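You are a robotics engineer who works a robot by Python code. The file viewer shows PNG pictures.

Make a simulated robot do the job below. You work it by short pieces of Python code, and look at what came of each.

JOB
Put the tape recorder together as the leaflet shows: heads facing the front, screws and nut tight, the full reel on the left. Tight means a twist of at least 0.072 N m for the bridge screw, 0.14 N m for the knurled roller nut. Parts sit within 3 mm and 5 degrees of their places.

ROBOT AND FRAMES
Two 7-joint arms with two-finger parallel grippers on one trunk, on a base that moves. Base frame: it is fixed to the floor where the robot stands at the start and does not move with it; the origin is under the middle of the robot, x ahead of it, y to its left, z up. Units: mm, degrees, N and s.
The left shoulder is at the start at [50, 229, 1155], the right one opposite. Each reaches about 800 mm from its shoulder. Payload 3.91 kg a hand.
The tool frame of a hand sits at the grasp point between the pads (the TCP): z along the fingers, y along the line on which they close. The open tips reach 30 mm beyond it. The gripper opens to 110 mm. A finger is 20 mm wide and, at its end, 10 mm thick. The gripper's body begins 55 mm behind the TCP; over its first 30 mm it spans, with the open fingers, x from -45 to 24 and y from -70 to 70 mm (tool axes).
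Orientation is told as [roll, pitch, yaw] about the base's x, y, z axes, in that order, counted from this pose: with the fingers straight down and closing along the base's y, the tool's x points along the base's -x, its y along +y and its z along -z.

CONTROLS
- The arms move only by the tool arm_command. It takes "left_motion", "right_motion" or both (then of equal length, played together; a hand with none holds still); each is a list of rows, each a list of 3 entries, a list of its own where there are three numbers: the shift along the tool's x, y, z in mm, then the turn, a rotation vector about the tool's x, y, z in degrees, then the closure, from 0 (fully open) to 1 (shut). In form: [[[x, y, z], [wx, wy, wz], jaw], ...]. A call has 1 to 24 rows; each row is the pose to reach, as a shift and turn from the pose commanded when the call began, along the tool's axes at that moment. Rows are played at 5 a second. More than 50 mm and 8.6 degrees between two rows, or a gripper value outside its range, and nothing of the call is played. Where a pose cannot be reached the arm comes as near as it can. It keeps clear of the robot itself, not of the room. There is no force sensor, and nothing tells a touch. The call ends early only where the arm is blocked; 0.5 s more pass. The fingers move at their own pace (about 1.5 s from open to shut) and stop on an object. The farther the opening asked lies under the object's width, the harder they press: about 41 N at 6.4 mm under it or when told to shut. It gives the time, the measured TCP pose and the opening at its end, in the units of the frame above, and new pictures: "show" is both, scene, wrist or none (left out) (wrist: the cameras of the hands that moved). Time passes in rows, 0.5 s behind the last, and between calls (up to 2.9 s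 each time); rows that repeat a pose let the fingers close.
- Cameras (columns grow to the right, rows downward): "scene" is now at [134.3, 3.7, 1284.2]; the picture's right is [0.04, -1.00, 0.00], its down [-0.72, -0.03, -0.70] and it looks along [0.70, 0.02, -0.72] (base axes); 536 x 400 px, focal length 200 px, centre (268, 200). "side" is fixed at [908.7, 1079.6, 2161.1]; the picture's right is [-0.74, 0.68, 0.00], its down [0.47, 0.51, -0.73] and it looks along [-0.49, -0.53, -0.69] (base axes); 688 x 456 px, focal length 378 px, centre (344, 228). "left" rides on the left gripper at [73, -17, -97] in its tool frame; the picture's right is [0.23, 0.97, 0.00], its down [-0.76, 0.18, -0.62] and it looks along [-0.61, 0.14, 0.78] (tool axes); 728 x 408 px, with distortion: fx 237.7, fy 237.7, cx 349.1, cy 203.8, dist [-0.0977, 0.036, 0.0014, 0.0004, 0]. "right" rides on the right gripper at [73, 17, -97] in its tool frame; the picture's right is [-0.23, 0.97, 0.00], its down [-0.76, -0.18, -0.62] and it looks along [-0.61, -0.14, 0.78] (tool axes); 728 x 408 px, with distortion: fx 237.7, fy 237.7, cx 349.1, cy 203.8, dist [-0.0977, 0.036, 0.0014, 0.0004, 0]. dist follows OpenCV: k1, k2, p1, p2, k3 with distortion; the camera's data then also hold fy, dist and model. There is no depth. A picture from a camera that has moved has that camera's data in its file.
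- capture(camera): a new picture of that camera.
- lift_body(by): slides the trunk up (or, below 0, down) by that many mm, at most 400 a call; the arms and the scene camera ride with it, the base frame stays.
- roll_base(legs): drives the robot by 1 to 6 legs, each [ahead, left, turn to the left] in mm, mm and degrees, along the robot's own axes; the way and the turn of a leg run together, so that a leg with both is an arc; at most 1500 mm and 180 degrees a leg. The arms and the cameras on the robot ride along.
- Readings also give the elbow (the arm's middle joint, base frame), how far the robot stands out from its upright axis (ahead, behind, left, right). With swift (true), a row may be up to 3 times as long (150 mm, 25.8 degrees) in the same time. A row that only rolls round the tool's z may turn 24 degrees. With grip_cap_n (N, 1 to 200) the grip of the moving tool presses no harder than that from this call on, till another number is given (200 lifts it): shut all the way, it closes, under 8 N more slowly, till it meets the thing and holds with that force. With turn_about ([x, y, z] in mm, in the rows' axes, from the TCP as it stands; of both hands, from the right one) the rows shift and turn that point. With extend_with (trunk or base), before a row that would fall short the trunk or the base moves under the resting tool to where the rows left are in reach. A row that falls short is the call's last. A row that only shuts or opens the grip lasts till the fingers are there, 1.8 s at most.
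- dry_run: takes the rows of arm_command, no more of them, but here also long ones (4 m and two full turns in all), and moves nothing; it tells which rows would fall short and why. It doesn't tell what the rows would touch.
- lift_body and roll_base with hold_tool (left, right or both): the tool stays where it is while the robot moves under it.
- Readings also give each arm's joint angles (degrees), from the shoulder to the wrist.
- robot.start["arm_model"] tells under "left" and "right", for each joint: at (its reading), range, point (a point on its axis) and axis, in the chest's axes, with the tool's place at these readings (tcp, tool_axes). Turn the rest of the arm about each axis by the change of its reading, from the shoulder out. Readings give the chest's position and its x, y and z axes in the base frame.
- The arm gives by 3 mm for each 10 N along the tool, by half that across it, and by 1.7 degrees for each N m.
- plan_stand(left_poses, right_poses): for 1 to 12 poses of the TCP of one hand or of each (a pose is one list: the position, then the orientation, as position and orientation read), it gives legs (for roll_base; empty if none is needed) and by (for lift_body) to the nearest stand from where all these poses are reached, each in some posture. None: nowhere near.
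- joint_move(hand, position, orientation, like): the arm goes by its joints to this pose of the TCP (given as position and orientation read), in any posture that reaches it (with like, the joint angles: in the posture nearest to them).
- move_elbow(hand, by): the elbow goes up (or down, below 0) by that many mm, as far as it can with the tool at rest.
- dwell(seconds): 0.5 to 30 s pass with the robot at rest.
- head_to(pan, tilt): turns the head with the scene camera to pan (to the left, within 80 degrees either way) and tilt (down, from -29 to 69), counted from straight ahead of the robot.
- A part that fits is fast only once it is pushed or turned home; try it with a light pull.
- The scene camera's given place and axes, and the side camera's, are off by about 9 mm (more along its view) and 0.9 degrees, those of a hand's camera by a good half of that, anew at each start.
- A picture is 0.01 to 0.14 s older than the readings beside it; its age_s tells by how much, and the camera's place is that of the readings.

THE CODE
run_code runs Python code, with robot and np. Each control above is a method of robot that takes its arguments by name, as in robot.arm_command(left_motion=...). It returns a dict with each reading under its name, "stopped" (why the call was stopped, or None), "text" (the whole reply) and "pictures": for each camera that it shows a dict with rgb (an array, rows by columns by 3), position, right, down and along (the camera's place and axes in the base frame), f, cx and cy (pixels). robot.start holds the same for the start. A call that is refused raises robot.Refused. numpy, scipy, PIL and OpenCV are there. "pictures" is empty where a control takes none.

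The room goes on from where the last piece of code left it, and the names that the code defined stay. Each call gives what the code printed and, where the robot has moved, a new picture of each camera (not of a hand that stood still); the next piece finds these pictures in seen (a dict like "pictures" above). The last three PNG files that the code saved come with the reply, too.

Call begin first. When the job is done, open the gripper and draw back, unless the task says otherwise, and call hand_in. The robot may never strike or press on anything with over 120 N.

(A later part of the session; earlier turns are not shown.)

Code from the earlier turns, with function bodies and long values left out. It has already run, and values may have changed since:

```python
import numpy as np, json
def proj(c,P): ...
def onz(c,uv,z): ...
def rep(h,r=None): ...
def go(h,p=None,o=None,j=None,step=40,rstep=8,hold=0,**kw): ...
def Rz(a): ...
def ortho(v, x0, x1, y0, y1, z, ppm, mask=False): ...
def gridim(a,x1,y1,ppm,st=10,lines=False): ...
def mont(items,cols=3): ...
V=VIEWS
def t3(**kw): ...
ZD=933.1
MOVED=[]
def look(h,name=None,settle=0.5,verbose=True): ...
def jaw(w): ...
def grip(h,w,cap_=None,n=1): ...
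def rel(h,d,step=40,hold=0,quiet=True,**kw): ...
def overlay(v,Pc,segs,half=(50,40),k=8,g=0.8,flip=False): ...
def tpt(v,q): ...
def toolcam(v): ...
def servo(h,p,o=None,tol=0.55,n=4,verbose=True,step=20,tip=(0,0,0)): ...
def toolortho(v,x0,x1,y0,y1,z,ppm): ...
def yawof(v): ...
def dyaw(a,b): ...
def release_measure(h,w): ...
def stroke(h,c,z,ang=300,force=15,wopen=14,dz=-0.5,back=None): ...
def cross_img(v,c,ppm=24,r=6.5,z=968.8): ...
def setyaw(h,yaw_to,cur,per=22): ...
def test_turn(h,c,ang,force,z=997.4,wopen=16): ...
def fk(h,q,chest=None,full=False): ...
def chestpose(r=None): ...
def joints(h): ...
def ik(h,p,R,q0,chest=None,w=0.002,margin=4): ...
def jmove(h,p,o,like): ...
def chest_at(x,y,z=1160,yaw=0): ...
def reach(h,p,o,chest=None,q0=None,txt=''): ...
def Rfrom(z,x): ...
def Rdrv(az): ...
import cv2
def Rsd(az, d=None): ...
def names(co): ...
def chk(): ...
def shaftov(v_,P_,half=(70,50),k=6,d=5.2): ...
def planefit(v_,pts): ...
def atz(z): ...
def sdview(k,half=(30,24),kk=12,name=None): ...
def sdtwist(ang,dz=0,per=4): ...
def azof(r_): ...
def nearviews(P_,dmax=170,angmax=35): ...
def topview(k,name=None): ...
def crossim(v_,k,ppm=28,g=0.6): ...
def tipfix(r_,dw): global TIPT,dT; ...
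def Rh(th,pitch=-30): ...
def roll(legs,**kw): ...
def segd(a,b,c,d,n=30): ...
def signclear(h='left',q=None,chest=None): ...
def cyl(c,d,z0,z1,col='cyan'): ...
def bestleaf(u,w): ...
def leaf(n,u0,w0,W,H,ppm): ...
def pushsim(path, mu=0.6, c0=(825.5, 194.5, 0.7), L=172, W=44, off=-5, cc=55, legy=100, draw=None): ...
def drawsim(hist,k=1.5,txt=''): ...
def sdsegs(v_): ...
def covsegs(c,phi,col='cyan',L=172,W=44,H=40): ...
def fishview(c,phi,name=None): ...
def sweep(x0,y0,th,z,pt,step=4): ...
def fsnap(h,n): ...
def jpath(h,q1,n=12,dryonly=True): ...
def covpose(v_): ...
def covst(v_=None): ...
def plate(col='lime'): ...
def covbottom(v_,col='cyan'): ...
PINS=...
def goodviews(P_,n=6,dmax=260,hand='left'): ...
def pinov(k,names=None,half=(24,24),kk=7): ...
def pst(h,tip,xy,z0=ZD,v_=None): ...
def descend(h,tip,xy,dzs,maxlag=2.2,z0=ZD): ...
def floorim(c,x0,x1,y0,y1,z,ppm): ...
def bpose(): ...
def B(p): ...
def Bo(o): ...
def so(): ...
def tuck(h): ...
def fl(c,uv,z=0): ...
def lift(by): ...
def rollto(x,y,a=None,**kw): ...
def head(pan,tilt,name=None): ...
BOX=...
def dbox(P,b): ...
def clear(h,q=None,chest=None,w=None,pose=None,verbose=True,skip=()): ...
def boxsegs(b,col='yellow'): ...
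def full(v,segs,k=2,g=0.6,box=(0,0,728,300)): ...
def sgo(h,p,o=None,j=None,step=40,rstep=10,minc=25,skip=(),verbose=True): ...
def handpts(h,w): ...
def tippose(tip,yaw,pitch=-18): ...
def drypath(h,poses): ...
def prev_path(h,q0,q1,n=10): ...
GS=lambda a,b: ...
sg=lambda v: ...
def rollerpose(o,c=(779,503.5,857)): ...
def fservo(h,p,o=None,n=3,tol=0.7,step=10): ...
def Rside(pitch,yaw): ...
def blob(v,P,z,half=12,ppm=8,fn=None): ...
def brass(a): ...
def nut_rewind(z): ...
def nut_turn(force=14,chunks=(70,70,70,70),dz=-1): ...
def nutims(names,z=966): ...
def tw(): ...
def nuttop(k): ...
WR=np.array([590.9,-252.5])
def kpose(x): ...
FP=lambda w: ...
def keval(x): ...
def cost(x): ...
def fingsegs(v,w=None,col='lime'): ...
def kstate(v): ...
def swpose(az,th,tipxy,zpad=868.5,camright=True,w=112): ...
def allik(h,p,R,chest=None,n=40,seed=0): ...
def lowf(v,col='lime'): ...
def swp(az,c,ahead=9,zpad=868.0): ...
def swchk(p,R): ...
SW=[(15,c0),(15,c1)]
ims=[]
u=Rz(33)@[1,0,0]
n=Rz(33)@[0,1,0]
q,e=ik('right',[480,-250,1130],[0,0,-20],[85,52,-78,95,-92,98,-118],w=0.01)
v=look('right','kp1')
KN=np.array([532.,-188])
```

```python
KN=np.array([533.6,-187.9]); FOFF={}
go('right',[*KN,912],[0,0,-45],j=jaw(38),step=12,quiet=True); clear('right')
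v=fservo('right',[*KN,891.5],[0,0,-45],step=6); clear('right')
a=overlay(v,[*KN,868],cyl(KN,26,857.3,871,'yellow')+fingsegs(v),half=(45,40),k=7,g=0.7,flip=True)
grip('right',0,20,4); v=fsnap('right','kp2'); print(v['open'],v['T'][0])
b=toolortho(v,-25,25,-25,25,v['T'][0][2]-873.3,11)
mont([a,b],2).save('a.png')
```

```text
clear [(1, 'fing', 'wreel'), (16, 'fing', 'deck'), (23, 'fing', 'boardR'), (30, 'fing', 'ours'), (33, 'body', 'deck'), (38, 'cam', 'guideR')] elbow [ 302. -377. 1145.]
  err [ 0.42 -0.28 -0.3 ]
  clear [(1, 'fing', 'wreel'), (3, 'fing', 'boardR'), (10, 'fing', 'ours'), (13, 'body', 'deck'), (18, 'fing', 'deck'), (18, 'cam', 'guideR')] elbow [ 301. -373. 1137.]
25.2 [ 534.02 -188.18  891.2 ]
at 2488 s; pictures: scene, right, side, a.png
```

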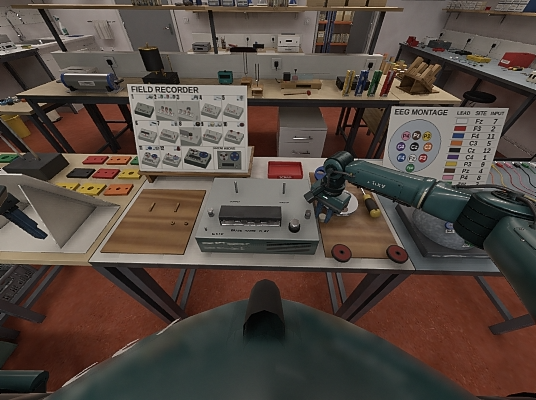

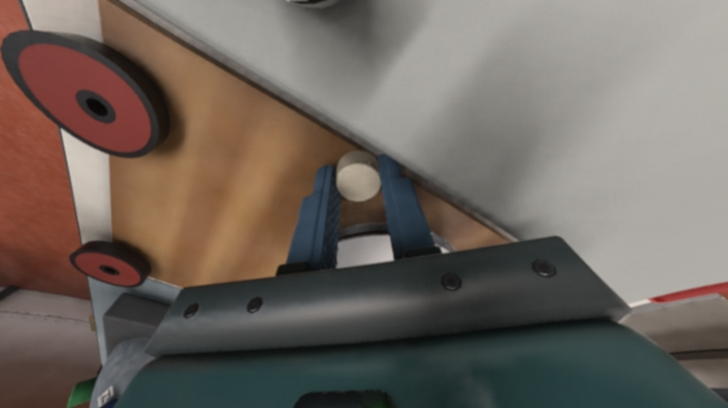

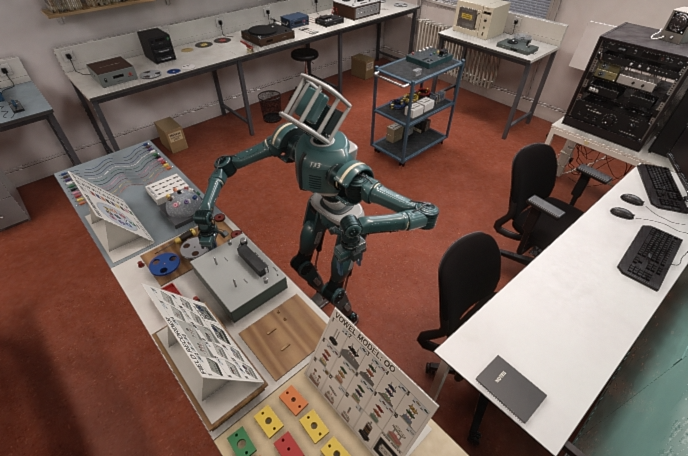

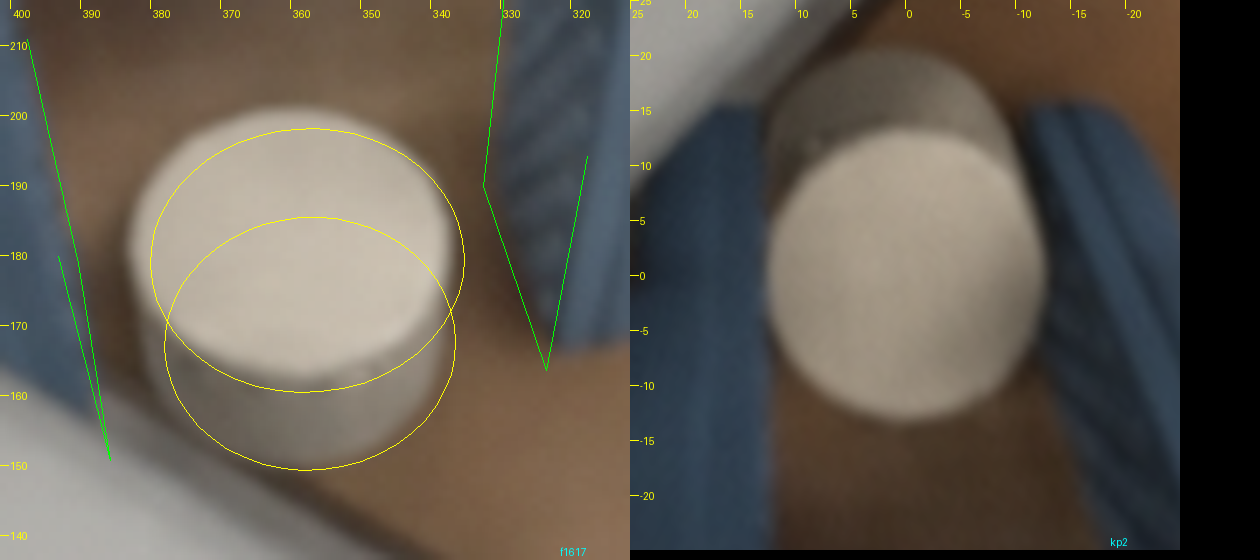

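```python
KT=np.array([0.2,0,33.9]); SP=np.array(PINS['sp'][:2]); print(PINS)
rel('right',[0,0,30],step=10,quiet=True); rel('right',[0,0,130],step=30,quiet=True)
go('right',[*SP,1050],[0,0,-45],quiet=True); clear('right')
v=servo('right',[*SP,965],[0,0,-45],tip=KT,tol=.45,n=4,step=15)
a=overlay(v,[*SP,945],cyl(SP,5.8,ZD,945.2)+cyl(tpt(v,KT),26,tpt(v,KT)[2],tpt(v,KT)[2]+14,'yellow'),half=(45,45),k=7,g=0.8,flip=True)
mont([a,toolortho(v,-25,25,-25,25,17.9,11)],2).save('a.png')
```

```text
{'gL': [483.6, 165.2, 6, 954], 'gR': [478.3, -119.6, 6, 954], 'sp': [428.7, 169, 6, 945.2], 'ro': [432.65, -75.8, 5.8, 960.4], 'ca': [451.5, -76.5, 6, 955], 'sL': [584.3, 101.3, 8, 978.5], 'sR': [581.6, -54.7, 8, 978.5]}
  clear [(55, 'fing', 'cover'), (67, 'fing', 'guideL'), (88, 'fing', 'deck'), (135, 'body', 'cover'), (136, 'wrist', 'cover'), (149, 'body', 'guideL')] elbow [ 327. -114. 1216.]
 r1619 err [0.22 0.3  0.02] rerr [ 0.08 -0.08  0.08] sd [0.66 0.45 0.49] open 25.2
at 2495 s; pictures: scene, right, side, a.png
```

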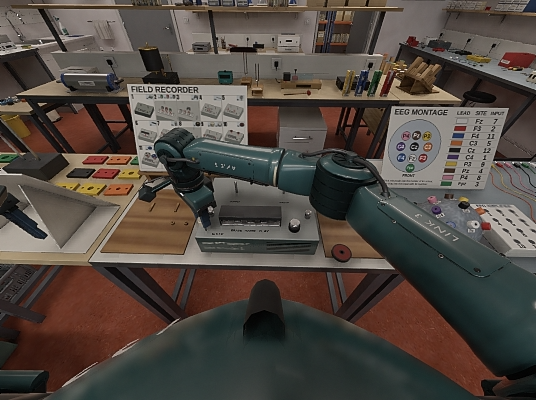

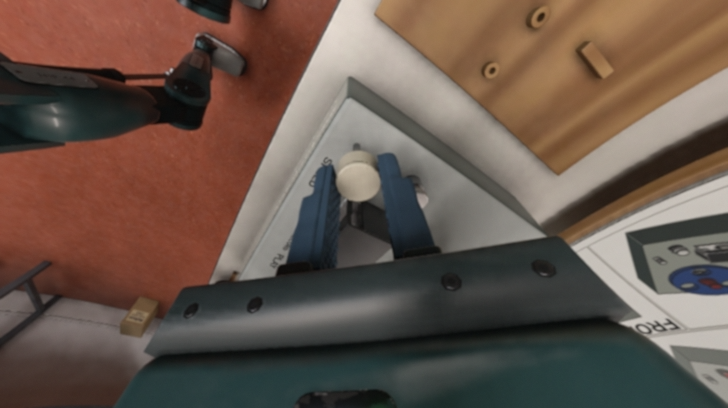

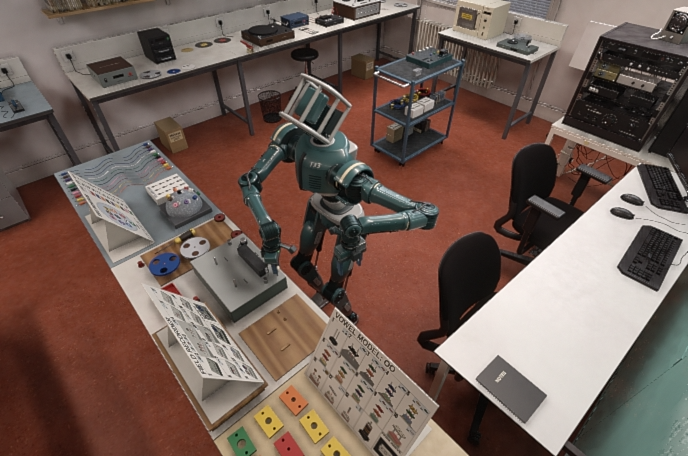

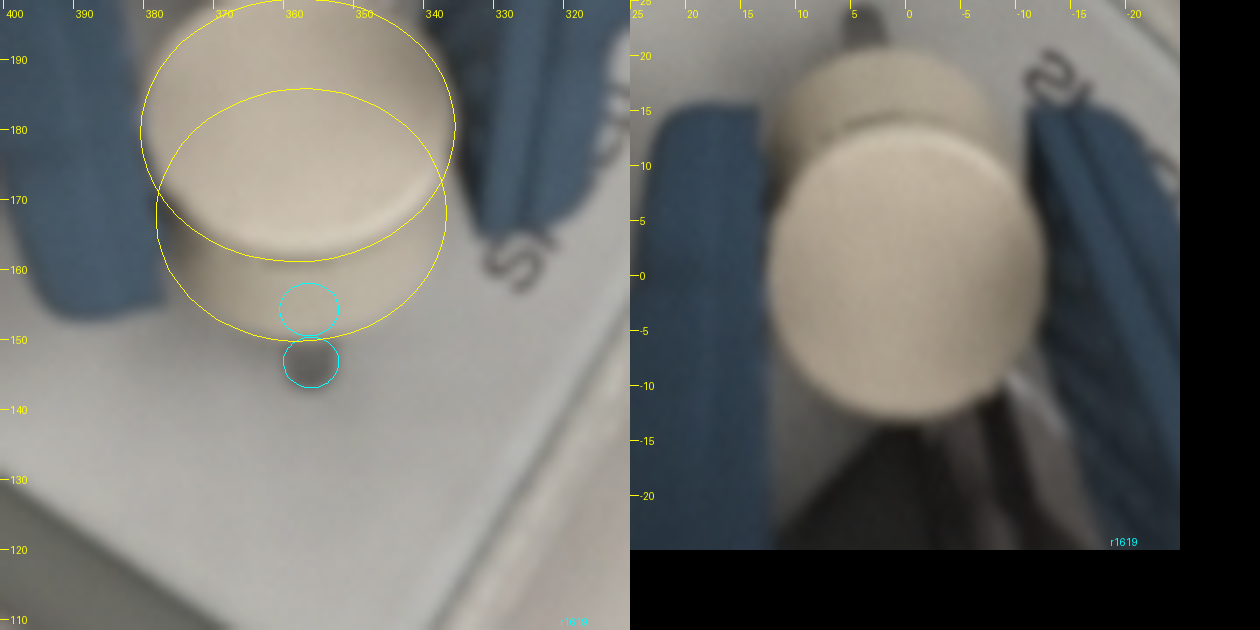

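```python
rel('right',[0,0,-17],step=6,quiet=True); v=pst('right',KT,SP)
v=descend('right',KT,SP,[2,2,2,2,2,2,2,2],maxlag=2.2)
overlay(v,[*SP,940],cyl(SP,26,ZD,ZD+14)+cyl(tpt(v,KT),26,tpt(v,KT)[2],tpt(v,KT)[2]+14,'yellow'),half=(45,45),k=7,g=0.8,flip=True).save('a.png')
```

```text
r1620 off [0.4  0.59] h 14.49 lag -0.43 rerr [ 0.02 -0.1   0.08] sd [0.66 0.46 0.48] open 25.2
 r1621 off [0.25 0.45] h 13.63 lag 0.71 rerr [-0.01 -0.06  0.09] sd [0.65 0.46 0.48] open 25.2
 r1622 off [-0.48  0.06] h 11.11 lag 0.19 rerr [ 0.02 -0.05  0.04] sd [1. 1. 1.] open 25.2
 r1623 off [-0.12  0.65] h 9.05 lag 0.13 rerr [ 0.03 -0.07  0.06] sd [0.65 0.45 0.48] open 25.2
 r1624 off [-0.12  0.53] h 6.39 lag -0.53 rerr [ 0.05 -0.07  0.06] sd [1. 1. 1.] open 25.2
 r1625 off [0.5  0.07] h 4.23 lag -0.69 rerr [ 0.04 -0.08 -0.  ] sd [0.67 0.5  0.52] open 25.2
 r1626 off [-0.39  0.23] h 2.04 lag -0.88 rerr [ 0.02 -0.09  0.07] sd [0.67 0.51 0.53] open 25.2
 r1627 off [0.55 0.49] h 0.66 lag -0.26 rerr [ 0.05 -0.08  0.07] sd [1. 1. 1.] open 25.2
 r1628 off [0.4  0.17] h 0.36 lag 1.44 rerr [ 0.1  -0.08 -0.03] sd [0.68 0.49 0.51] open 25.2
at 2505 s; pictures: scene, right, side, a.png
```

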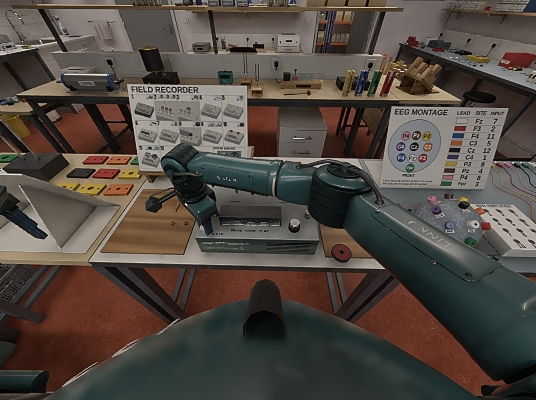

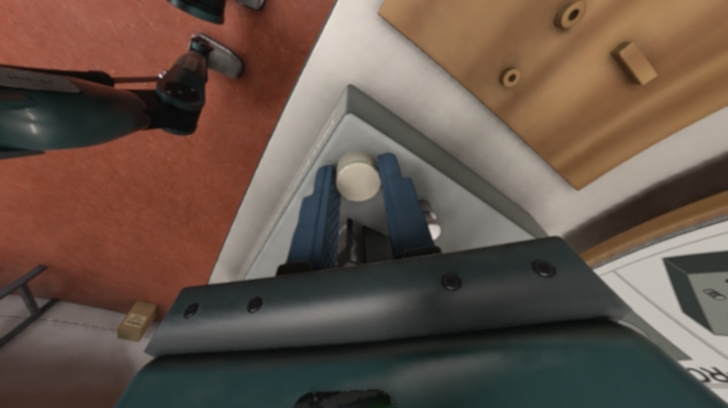

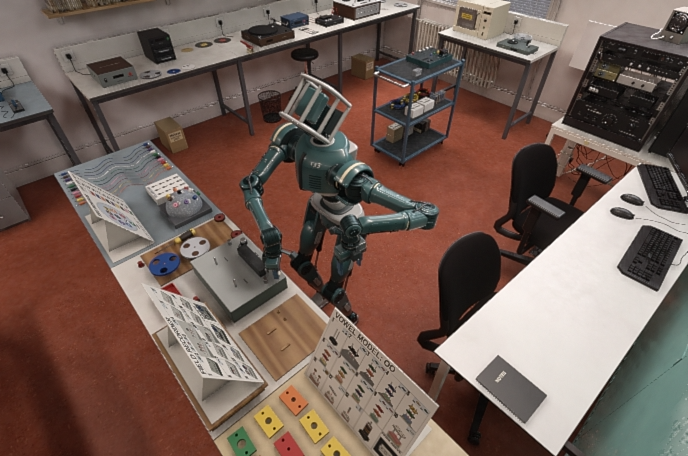

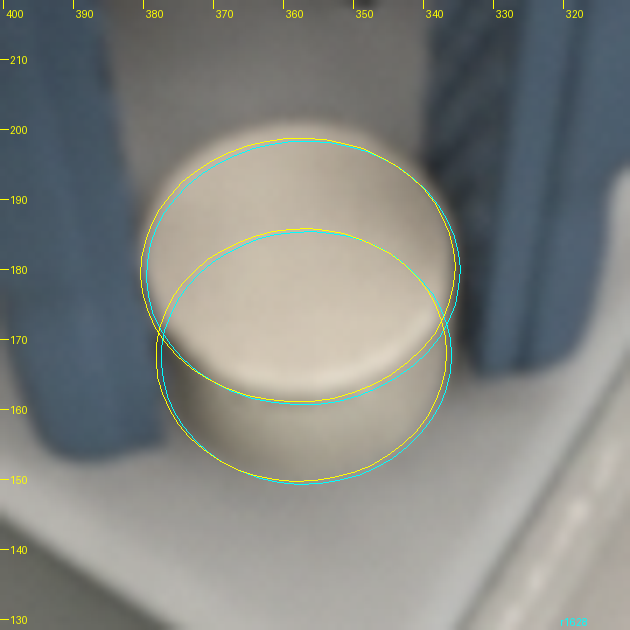

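```python
v=descend('right',KT,SP,[2,1],maxlag=5)
print('pull'); 
for d in (4,1,1,1):
    rel('right',[0,0,d],step=2,quiet=True); v=pst('right',KT,SP)
    if v['lag']<-1.7 or v['h']>2.2: break
```

```text
r1629 off [0.52 0.34] h 0.60 lag 3.68 rerr [ 0.1  -0.12  0.01] sd [1. 1. 1.] open 25.2
 r1630 off [0.48 0.28] h 0.52 lag 4.59 rerr [ 0.15 -0.16  0.01] sd [0.67 0.52 0.54] open 25.2
pull
 r1631 off [0.53 0.43] h 0.62 lag 0.70 rerr [ 0.17 -0.18 -0.01] sd [0.69 0.67 0.67] open 25.2
 r1632 off [0.33 0.83] h -0.17 lag -1.09 rerr [ 0.24 -0.13 -0.01] sd [1. 1. 1.] open 25.2
 r1633 off [0.29 0.52] h -0.24 lag -2.16 rerr [ 0.22 -0.11 -0.04] sd [0.67 0.51 0.53] open 25.2
at 2509 s; pictures: scene, side
```

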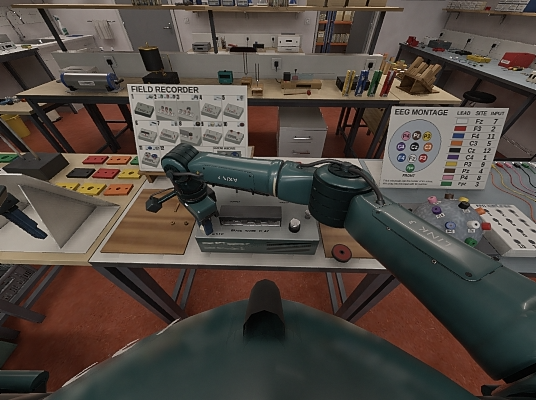

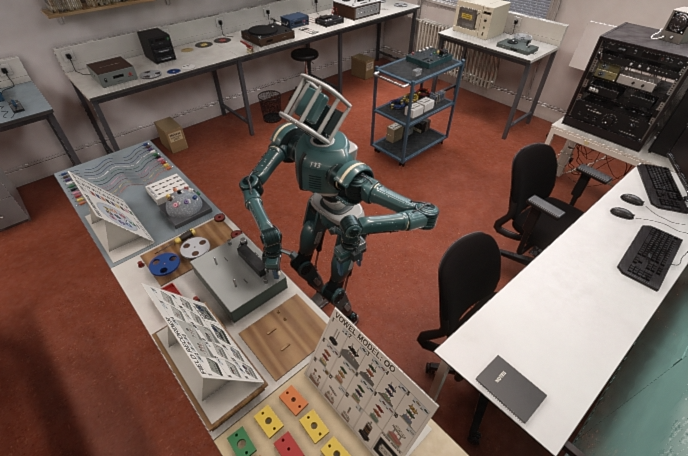

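```python
rel('right',[0,0,-2],step=2,quiet=True); grip('right',38,None,3)
rel('right',[0,0,35],step=12,quiet=True); v=look('right','kp3')
a=overlay(v,[*SP,940],cyl(SP,26,ZD,ZD+14),half=(40,40),k=6,g=0.8,flip=True)
rel('right',[0,0,50],step=25,quiet=True)
BOX['knob']=([415,155,933],[443,183,950]); MOVED.append(([405,145,925],[452,193,960]))
go('right',[400,-215,1050],[0,0,-45],j=jaw(70),quiet=True)
go('right',[400,-215,1000],[0,0,-90],quiet=True); v=look('right','pl0')
go('right',[400,-215,945],[0,0,-90],quiet=True); v=look('right','pl1'); clear('right')
PL=np.array([398,-215.])
mont([a]+[overlay(k,[*PL,868],cyl(PL,52,857.3,871.5,'yellow'),half=(55,55),k=5,g=0.7,flip=True) for k in ('pl0','pl1')],3).save('a.png')
mont([gridim(ortho(V[k],360,436,-253,-177,871.5,8),436,-177,8,5) for k in ('pl0','pl1')],2).save('b.png')
```

```text
kp3: 16 feats (5 ok), 0 labels []; tcp [ 429.99  168.72 1001.05] o [  0.14  -0.01 -44.93] d=[ 0.02  0.24 -0.11  0.01  0.01  0.02] sd=[0.66 0.46 0.49] vs cmd [ 0.97 -0.39 -0.87]
pl0: 3 feats (1 ok), 0 labels []; tcp [ 399.82 -215.2   999.42] o [  0.06   0.08 -89.9 ] d=[-0.3   0.06 -0.24  0.    0.02  0.01] sd=[0.55 0.53 0.6 ] vs cmd [-0.18 -0.2  -0.58]
pl1: 2 feats (2 ok), 0 labels []; tcp [ 398.13 -215.96  943.97] o [  0.03   0.08 -89.93] d=[-0.69 -0.55 -0.43 -0.    0.04 -0.05] sd=[0.54 0.46 0.5 ] vs cmd [-1.87 -0.96 -1.03]
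  clear [(42, 'fing', 'platL'), (56, 'fing', 'boardR'), (63, 'fing', 'ours'), (65, 'fing', 'deck'), (71, 'cam', 'roller'), (75, 'body', 'guideR')] elbow [ 232. -465. 1154.]
at 2519 s; pictures: scene, right, side, a.png, b.png
```

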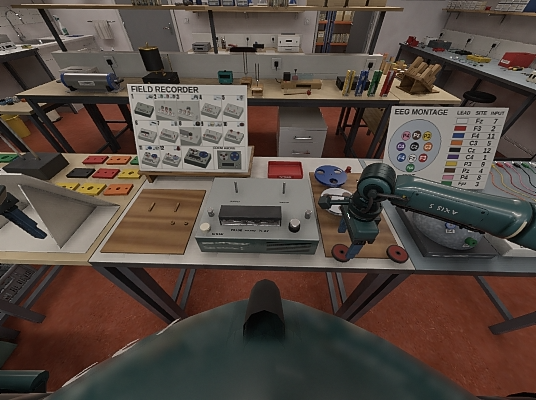

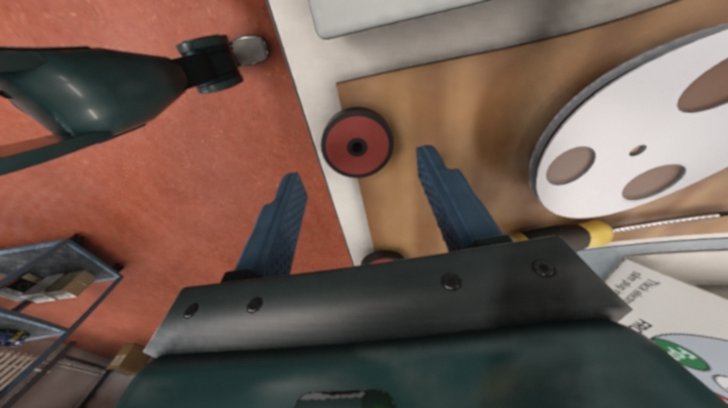

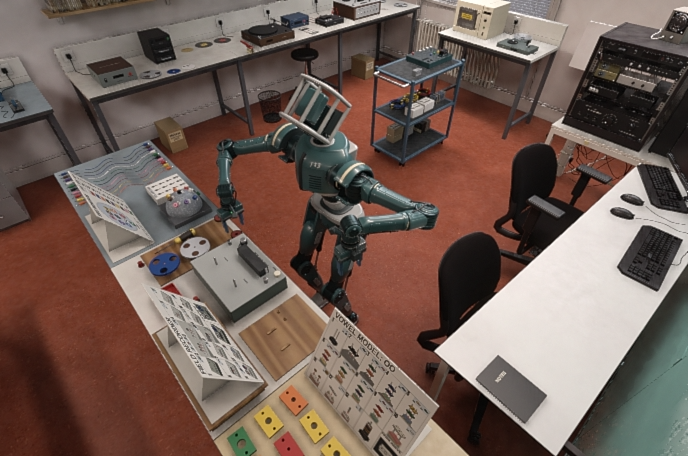

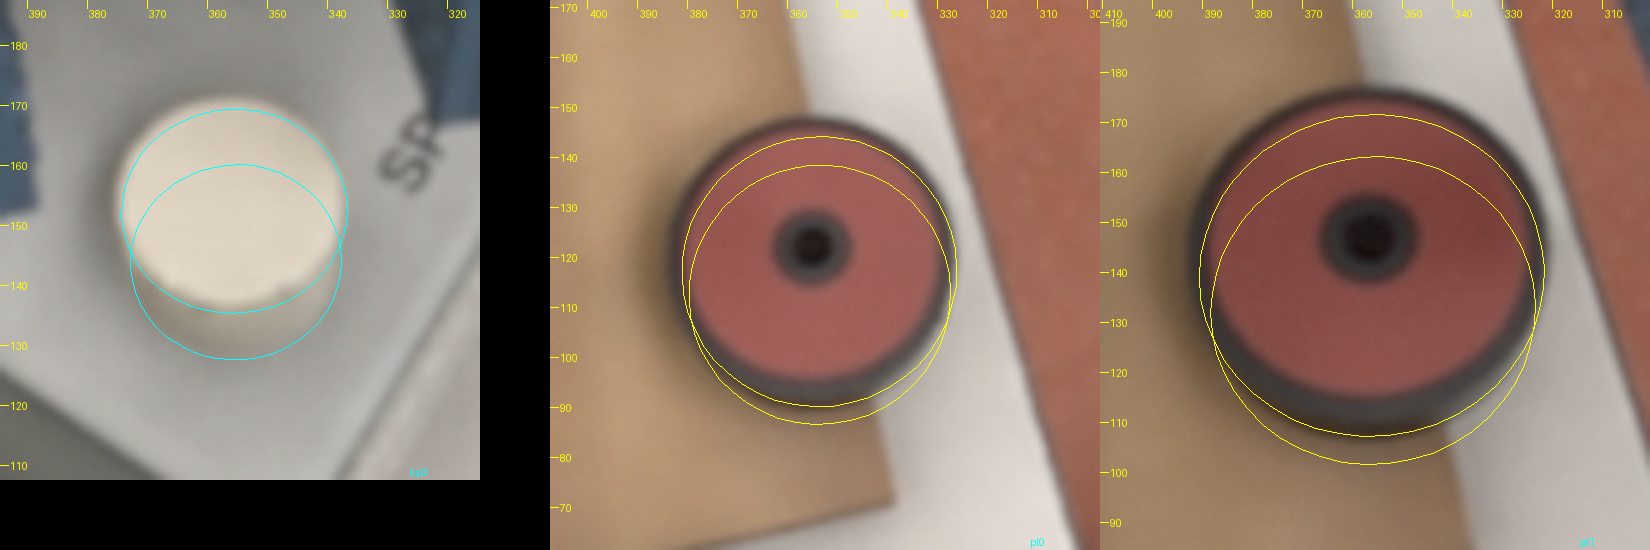

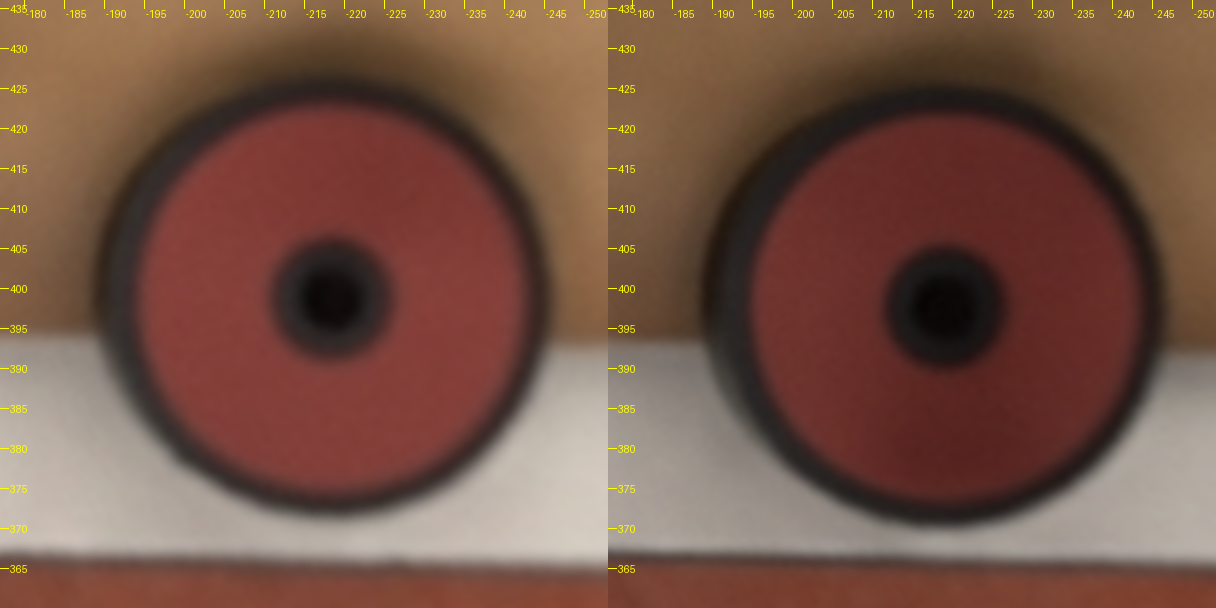

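```python
go('right',[400,-218,945],[0,0,0],quiet=True); v=look('right','pl2')
go('right',[420,-218,925],[0,-25,0],j=jaw(100),quiet=True); v=look('right','pl3'); clear('right')
def dark(k,P,r=6):
    uv=proj(V[k],P); x,y=int(round(uv[0])),int(round(uv[1])); a=V[k]['rgb'][y-12:y+13,x-12:x+13].astype(float); red=a[...,0]-a[...,1]
    m=(red<(red.max()+np.percentile(red,10))/2).astype(np.uint8); n,l=cv2.connectedComponents(m); i=l[12,12]; yy,xx=np.where(l==i); return np.array([x-12+xx.mean(),y-12+yy.mean()])
def hub(k,P,half=16):
    uv=proj(V[k],P); x,y=int(round(uv[0])),int(round(uv[1])); a=V[k]['rgb'][y-half:y+half+1,x-half:x+half+1].astype(float); red=cv2.GaussianBlur((a[...,0]-a[...,1])/(a.sum(2)+30),(0,0),0.7)
    red=cv2.resize(red,None,fx=4,fy=4,interpolation=cv2.INTER_CUBIC)
    m=(red<(np.percentile(red,85)+np.percentile(red,5))/2).astype(np.uint8); n,l=cv2.connectedComponents(m); i=l[half*4+2,half*4+2]; yy,xx=np.where(l==i); return np.array([x-half+(xx.mean()-1.5)/4,y-half+(yy.mean()-1.5)/4])
obs={k:hub(k,[398.5,-218,871.5],18) for k in ('pl0','pl1','pl2','pl3')}; print(obs); print(t3(**obs))
PL=np.array([398.5,-218.])
mont([overlay(k,[*PL,868],cyl(PL,55,857.3,871.5,'yellow'),half=(70,55),k=5,g=0.6,flip=True) for k in ('pl2','pl3')],2).save('a.png')
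```

```text
pl2: 1 feats (0 ok), 0 labels []; tcp [ 400.07 -218.27  944.45] o [ 0.16 -0.06  0.15] d=[ 0.39  0.2  -0.04  0.01 -0.01  0.02] sd=[0.59 0.64 0.64] vs cmd [ 0.07 -0.27 -0.55]
pl3: 66 feats (46 ok), 0 labels []; tcp [ 419.73 -218.28  924.82] o [ -0.11 -24.7    0.16] d=[ 0.26 -0.03  0.2   0.02 -0.01 -0.01] sd=[0.47 0.49 0.44] vs cmd [-0.27 -0.28 -0.18]
  clear [(13, 'fing', 'deck'), (29, 'fing', 'platL'), (35, 'fing', 'boardR'), (41, 'body', 'deck'), (42, 'fing', 'ours'), (48, 'fing', 'guideR')] elbow [ 208. -482. 1154.]
{'pl0': array([354.92, 121.85]), 'pl1': array([356.72, 146.59]), 'pl2': array([356.21, 140.97]), 'pl3': array([341.97,  99.98])}
(array([ 398.18, -218.01,  872.4 ]), array([0.49, 0.53, 0.15, 0.22]))
at 2524 s; pictures: scene, right, side, a.png
```

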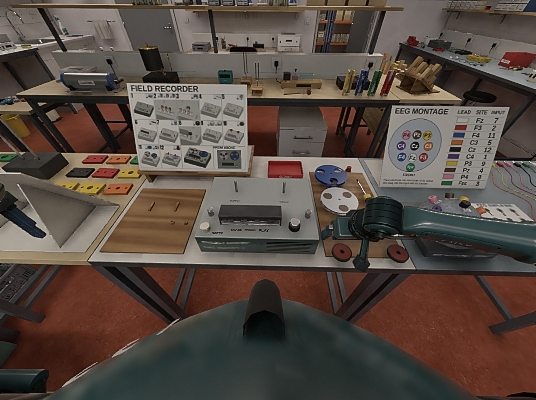

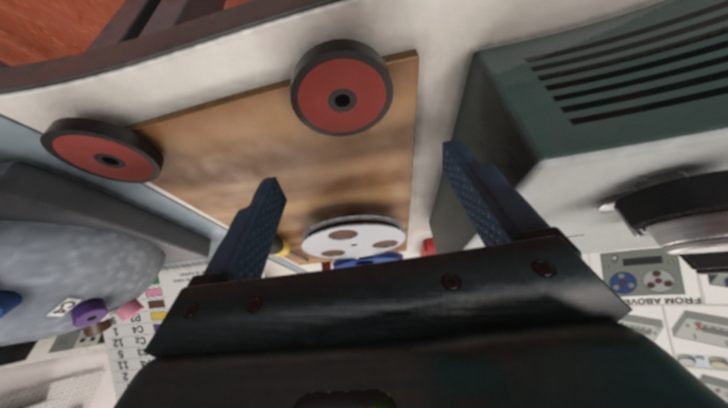

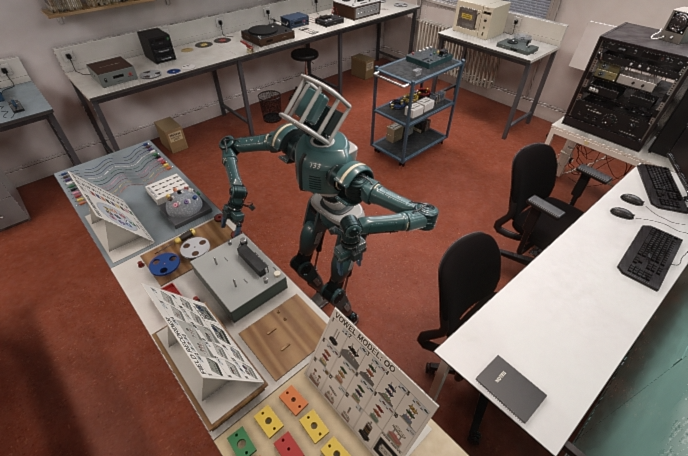

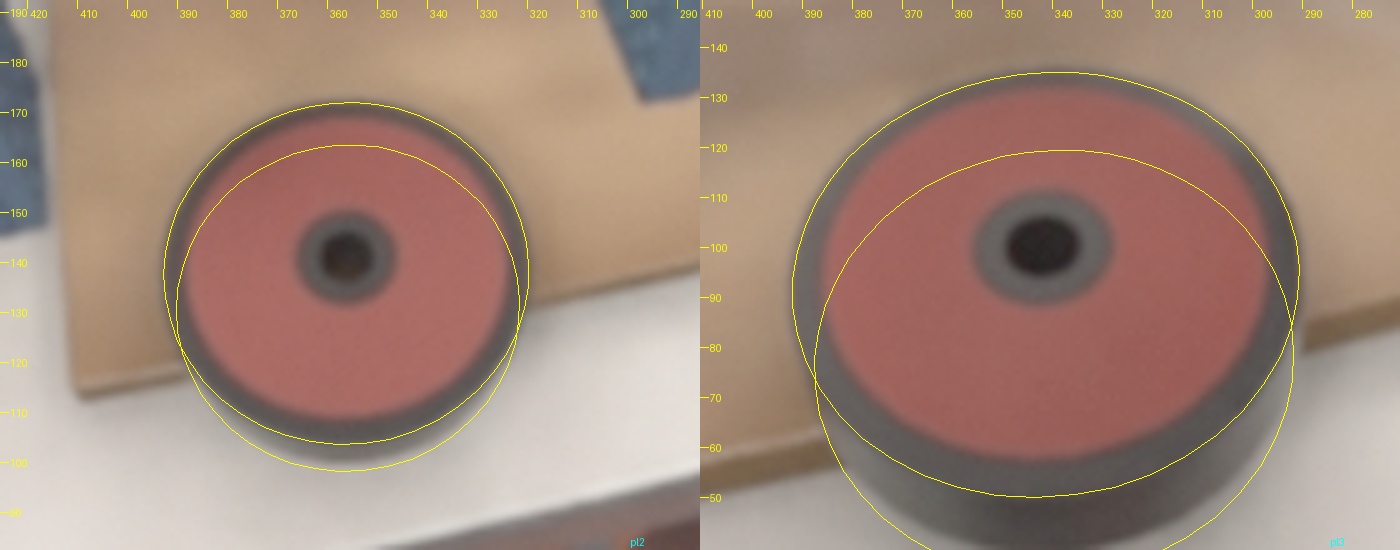

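```python
PL=np.array([398.2,-218.]); FOFF={}
go('right',[*PL,925],[0,0,0],j=jaw(70),quiet=True)
v=fservo('right',[*PL,892],[0,0,0],step=8); clear('right')
grip('right',0,20,4); v=fsnap('right','pl4'); print(v['open'],v['T'][0]); zt=v['T'][0][2]-872.4
b=toolortho(v,-35,35,-35,35,zt,8)
rel('right',[0,0,20],step=7,quiet=True); v=fsnap('right','pl5')
mont([b,toolortho(v,-35,35,-35,35,zt,8)],2).save('a.png')
def hubtool(v,z):
    tc=toolcam(v); V['_t']=dict(v,**tc) if isinstance(tc,dict) else tc; uv=hub('_t',[0,0,z],22); return onz(V['_t'],uv,z)
print(zt,hubtool(V['pl4'],zt),hubtool(V['pl5'],zt))
```

```text
err [-0.83 -0.28  0.23]
  err [0.57 0.17 0.  ]
  clear [(3, 'fing', 'boardR'), (5, 'fing', 'platL'), (10, 'fing', 'ours'), (15, 'body', 'deck'), (28, 'fing', 'deck'), (32, 'body', 'guideR')] elbow [ 234. -461. 1150.]
55.0 [ 398.77 -217.82  891.95]
19.55191800497596 [ 0.47  0.11 19.55] [ 0.49  0.1  19.55]
at 2532 s; pictures: scene, right, side, a.png
```

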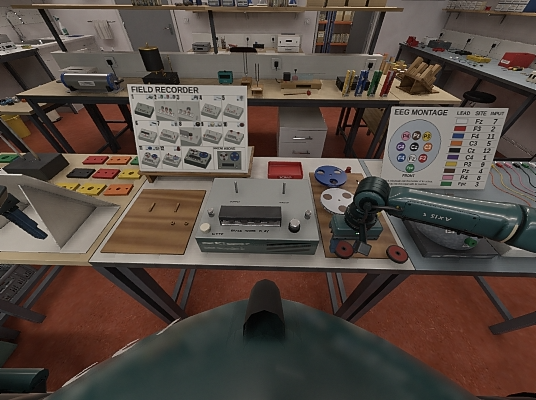

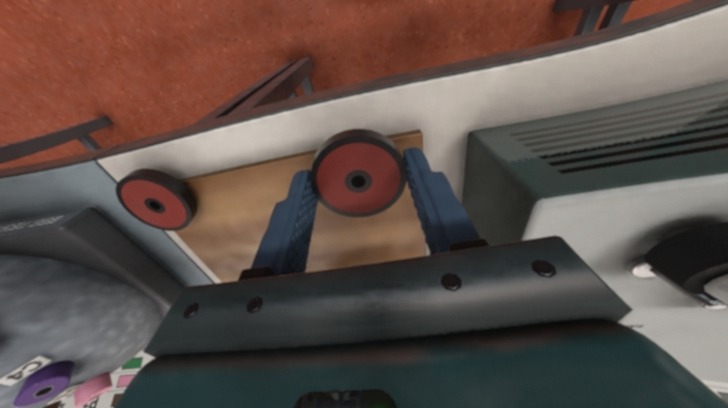

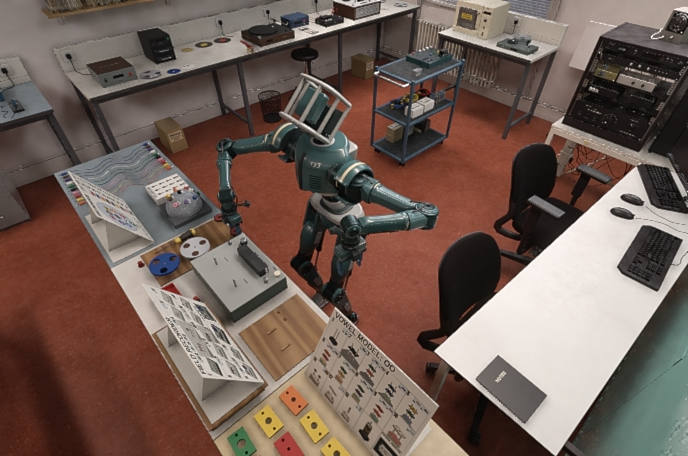

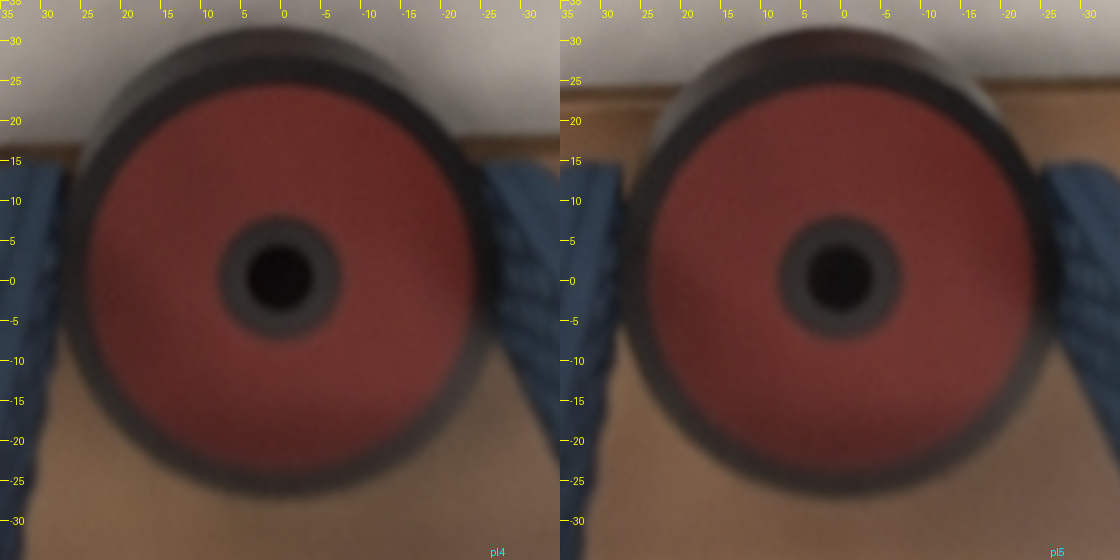

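```python
PT=np.array([0.5,0.1,34.65]); SR=np.array(PINS['sR'][:2]); SL=np.array(PINS['sL'][:2])
MOVED.append(([365,-250,850],[430,-185,880])); del BOX['platL']
rel('right',[0,0,140],step=30,quiet=True)
go('right',[SR[0]+45,SR[1],1052],[0,0,0],quiet=True); clear('right')
v=look('right','sr0')
a=overlay(v,[*SR,960],cyl(SR,8,ZD,978.5),half=(30,35),k=9,g=0.8,flip=True)
v=servo('right',[*SR,986],[0,0,0],tip=PT,tol=.45,n=5,step=15)
b=overlay(v,[*SR,960],cyl(SR,8,ZD,978.5),half=(30,35),k=9,g=0.8,flip=True)
mont([a,b],2).save('a.png')
```

```text
clear [(54, 'fing', 'spR'), (86, 'fing', 'deck'), (106, 'body', 'leaf1'), (123, 'fing', 'leaf0'), (127, 'fing', 'spL'), (127, 'body', 'spR')] elbow [ 341. -151. 1232.]
sr0: 192 feats (135 ok), 0 labels []; tcp [ 625.72  -56.19 1050.84] o [0.04 0.04 0.09] d=[-1.54  0.9  -0.34  0.01  0.1   0.  ] sd=[0.17 0.14 0.16] vs cmd [-0.88 -1.49 -1.16]
 r1636 err [-0.78 -0.53 -0.71] rerr [0.04 0.09 0.1 ] sd [0.07 0.07 0.1 ] open 55.0
 r1637 err [0.22 0.65 0.33] rerr [0.04 0.07 0.12] sd [0.07 0.07 0.1 ] open 55.0
 r1638 err [ 0.37 -0.61  0.89] rerr [0.02 0.08 0.1 ] sd [0.07 0.07 0.1 ] open 55.0
 r1639 err [ 0.29  0.49 -0.35] rerr [0.03 0.08 0.12] sd [0.07 0.07 0.1 ] open 55.0
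 r1640 err [ 0.37  0.31 -0.29] rerr [0.03 0.07 0.1 ] sd [0.07 0.07 0.1 ] open 55.0
at 2542 s; pictures: scene, right, side, a.png
```

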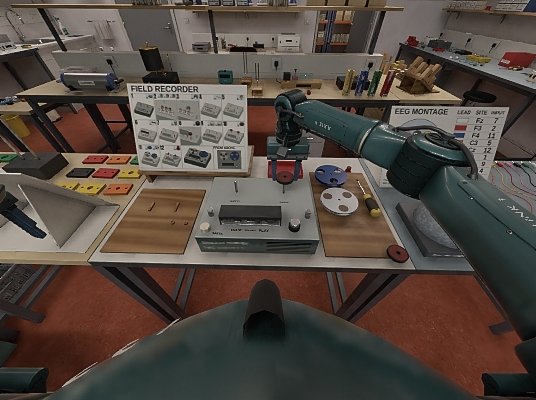

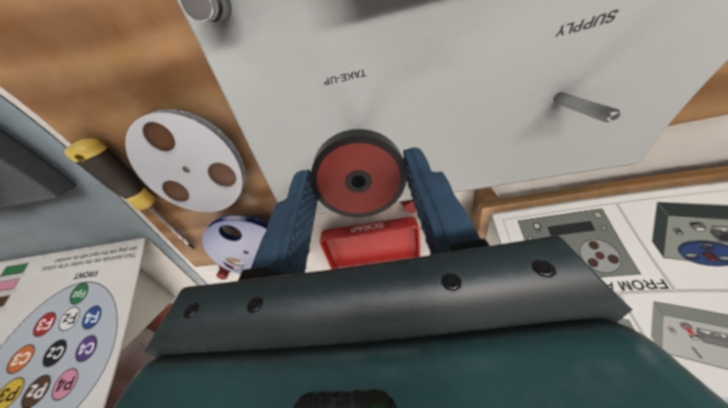

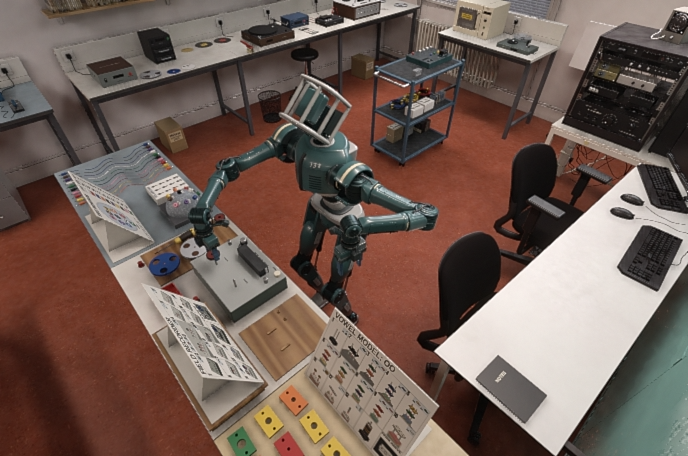

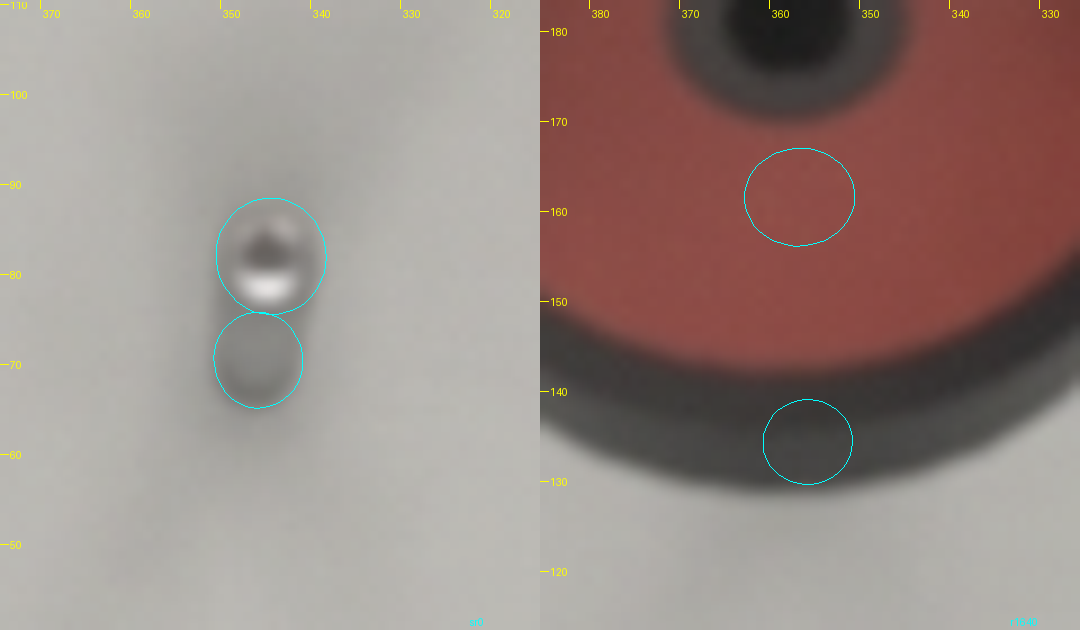

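```python
v=descend('right',PT,SR,[5,2,2,2,3,4,5,6,6,6,5],maxlag=2.0)
```

```text
r1641 off [0.34 1.38] h 47.43 lag -0.19 rerr [0.03 0.1  0.11] sd [0.06 0.07 0.1 ] open 55.0
 r1642 off [0.46 0.89] h 45.93 lag 0.32 rerr [0.02 0.1  0.1 ] sd [0.07 0.07 0.09] open 55.0
 r1643 off [0.48 0.92] h 43.64 lag 0.02 rerr [0.03 0.08 0.11] sd [0.07 0.07 0.1 ] open 55.0
 r1644 off [-0.15  0.71] h 42.02 lag 0.41 rerr [-0.    0.17  0.11] sd [0.06 0.07 0.09] open 55.0
 r1645 off [0.06 0.32] h 39.31 lag 0.69 rerr [-0.1   0.31  0.07] sd [0.07 0.07 0.09] open 55.0
 r1646 off [0.01 0.31] h 35.75 lag 1.14 rerr [0.03 0.23 0.12] sd [0.06 0.06 0.09] open 55.0
 r1647 off [-0.06  0.49] h 30.41 lag 0.79 rerr [-0.09  0.27  0.07] sd [0.06 0.06 0.09] open 55.0
 r1648 off [-0.02  0.35] h 23.29 lag -0.33 rerr [0.02 0.14 0.11] sd [0.06 0.06 0.08] open 55.0
 r1649 off [-0.17  0.61] h 17.90 lag 0.29 rerr [-0.13  0.3   0.09] sd [0.06 0.06 0.08] open 55.0
 r1650 off [-0.1   0.59] h 12.56 lag 0.94 rerr [-0.08  0.34  0.07] sd [0.06 0.07 0.2 ] open 55.0
 r1651 off [0.03 0.28] h 7.01 lag 0.39 rerr [0.   0.24 0.1 ] sd [0.05 0.06 0.18] open 55.0
at 2556 s; pictures: scene, right, side
```

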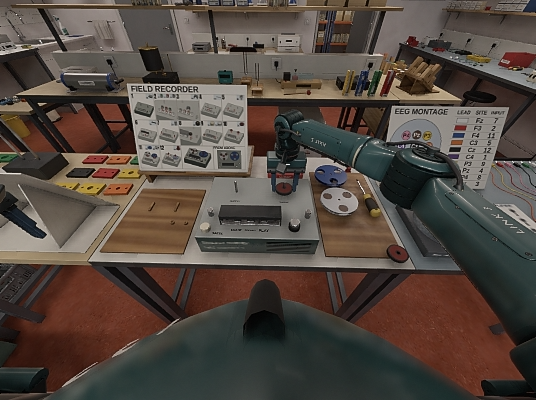

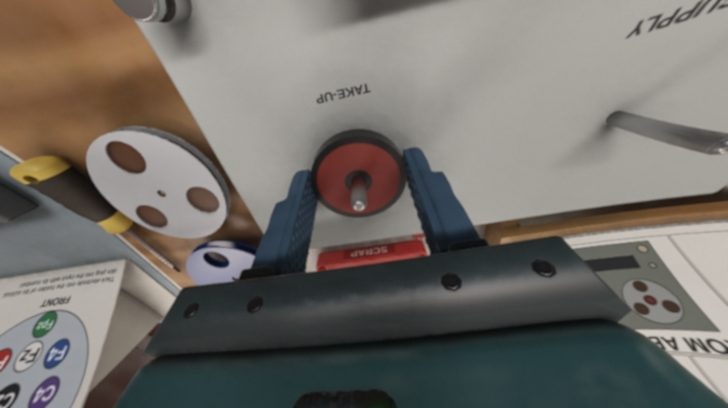

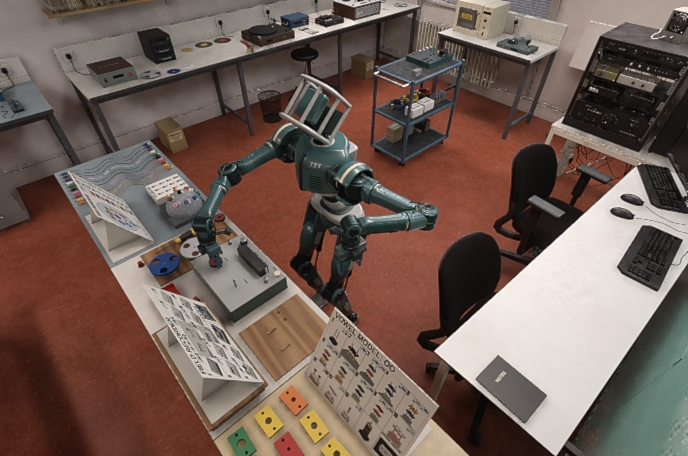

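```python
v=descend('right',PT,SR,[3,2,2,2,2,1],maxlag=3.6)
def pulltest(h,T_,xy,v,z0=ZD):
    print('pull'); h0=v['h']; rel(h,[0,0,max(0,round(v['lag']))],step=2,quiet=True); v=pst(h,T_,xy,z0)
    for i in range(3):
        rel(h,[0,0,1],step=2,quiet=True); v=pst(h,T_,xy,z0)
        if v['lag']<-1.6 or v['h']>h0+1.8: break
    print('held' if v['h']<h0+0.9 else 'LOOSE'); return v
v=pulltest('right',PT,SR,v)
```

```text
r1652 off [0.03 0.25] h 3.97 lag 0.35 rerr [0.02 0.25 0.09] sd [0.05 0.06 0.19] open 55.0
 r1653 off [-0.02  0.26] h 1.86 lag 0.25 rerr [0.04 0.16 0.1 ] sd [0.06 0.06 0.2 ] open 55.0
 r1654 off [0.02 0.22] h 0.36 lag 0.75 rerr [0.05 0.11 0.1 ] sd [0.06 0.06 0.2 ] open 55.0
 r1655 off [0.1 0.2] h -1.33 lag 1.05 rerr [ 0.06 -0.04  0.09] sd [0.05 0.06 0.18] open 55.0
 r1656 off [0.06 0.23] h -1.24 lag 3.14 rerr [0.05 0.07 0.09] sd [0.06 0.06 0.21] open 55.0
 r1657 off [0.08 0.22] h -1.30 lag 4.09 rerr [ 0.06 -0.02  0.08] sd [0.05 0.06 0.2 ] open 55.0
  contact
pull
 r1658 off [0.08 0.21] h -1.28 lag 0.11 rerr [ 0.07 -0.01  0.09] sd [0.05 0.06 0.19] open 55.0
 r1659 off [0.05 0.21] h -1.22 lag -0.83 rerr [0.04 0.18 0.1 ] sd [0.05 0.06 0.19] open 55.0
 r1660 off [0.08 0.17] h -1.14 lag -1.76 rerr [0.01 0.25 0.09] sd [0.06 0.06 0.2 ] open 55.0
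held
at 2564 s; pictures: scene, right, side
```

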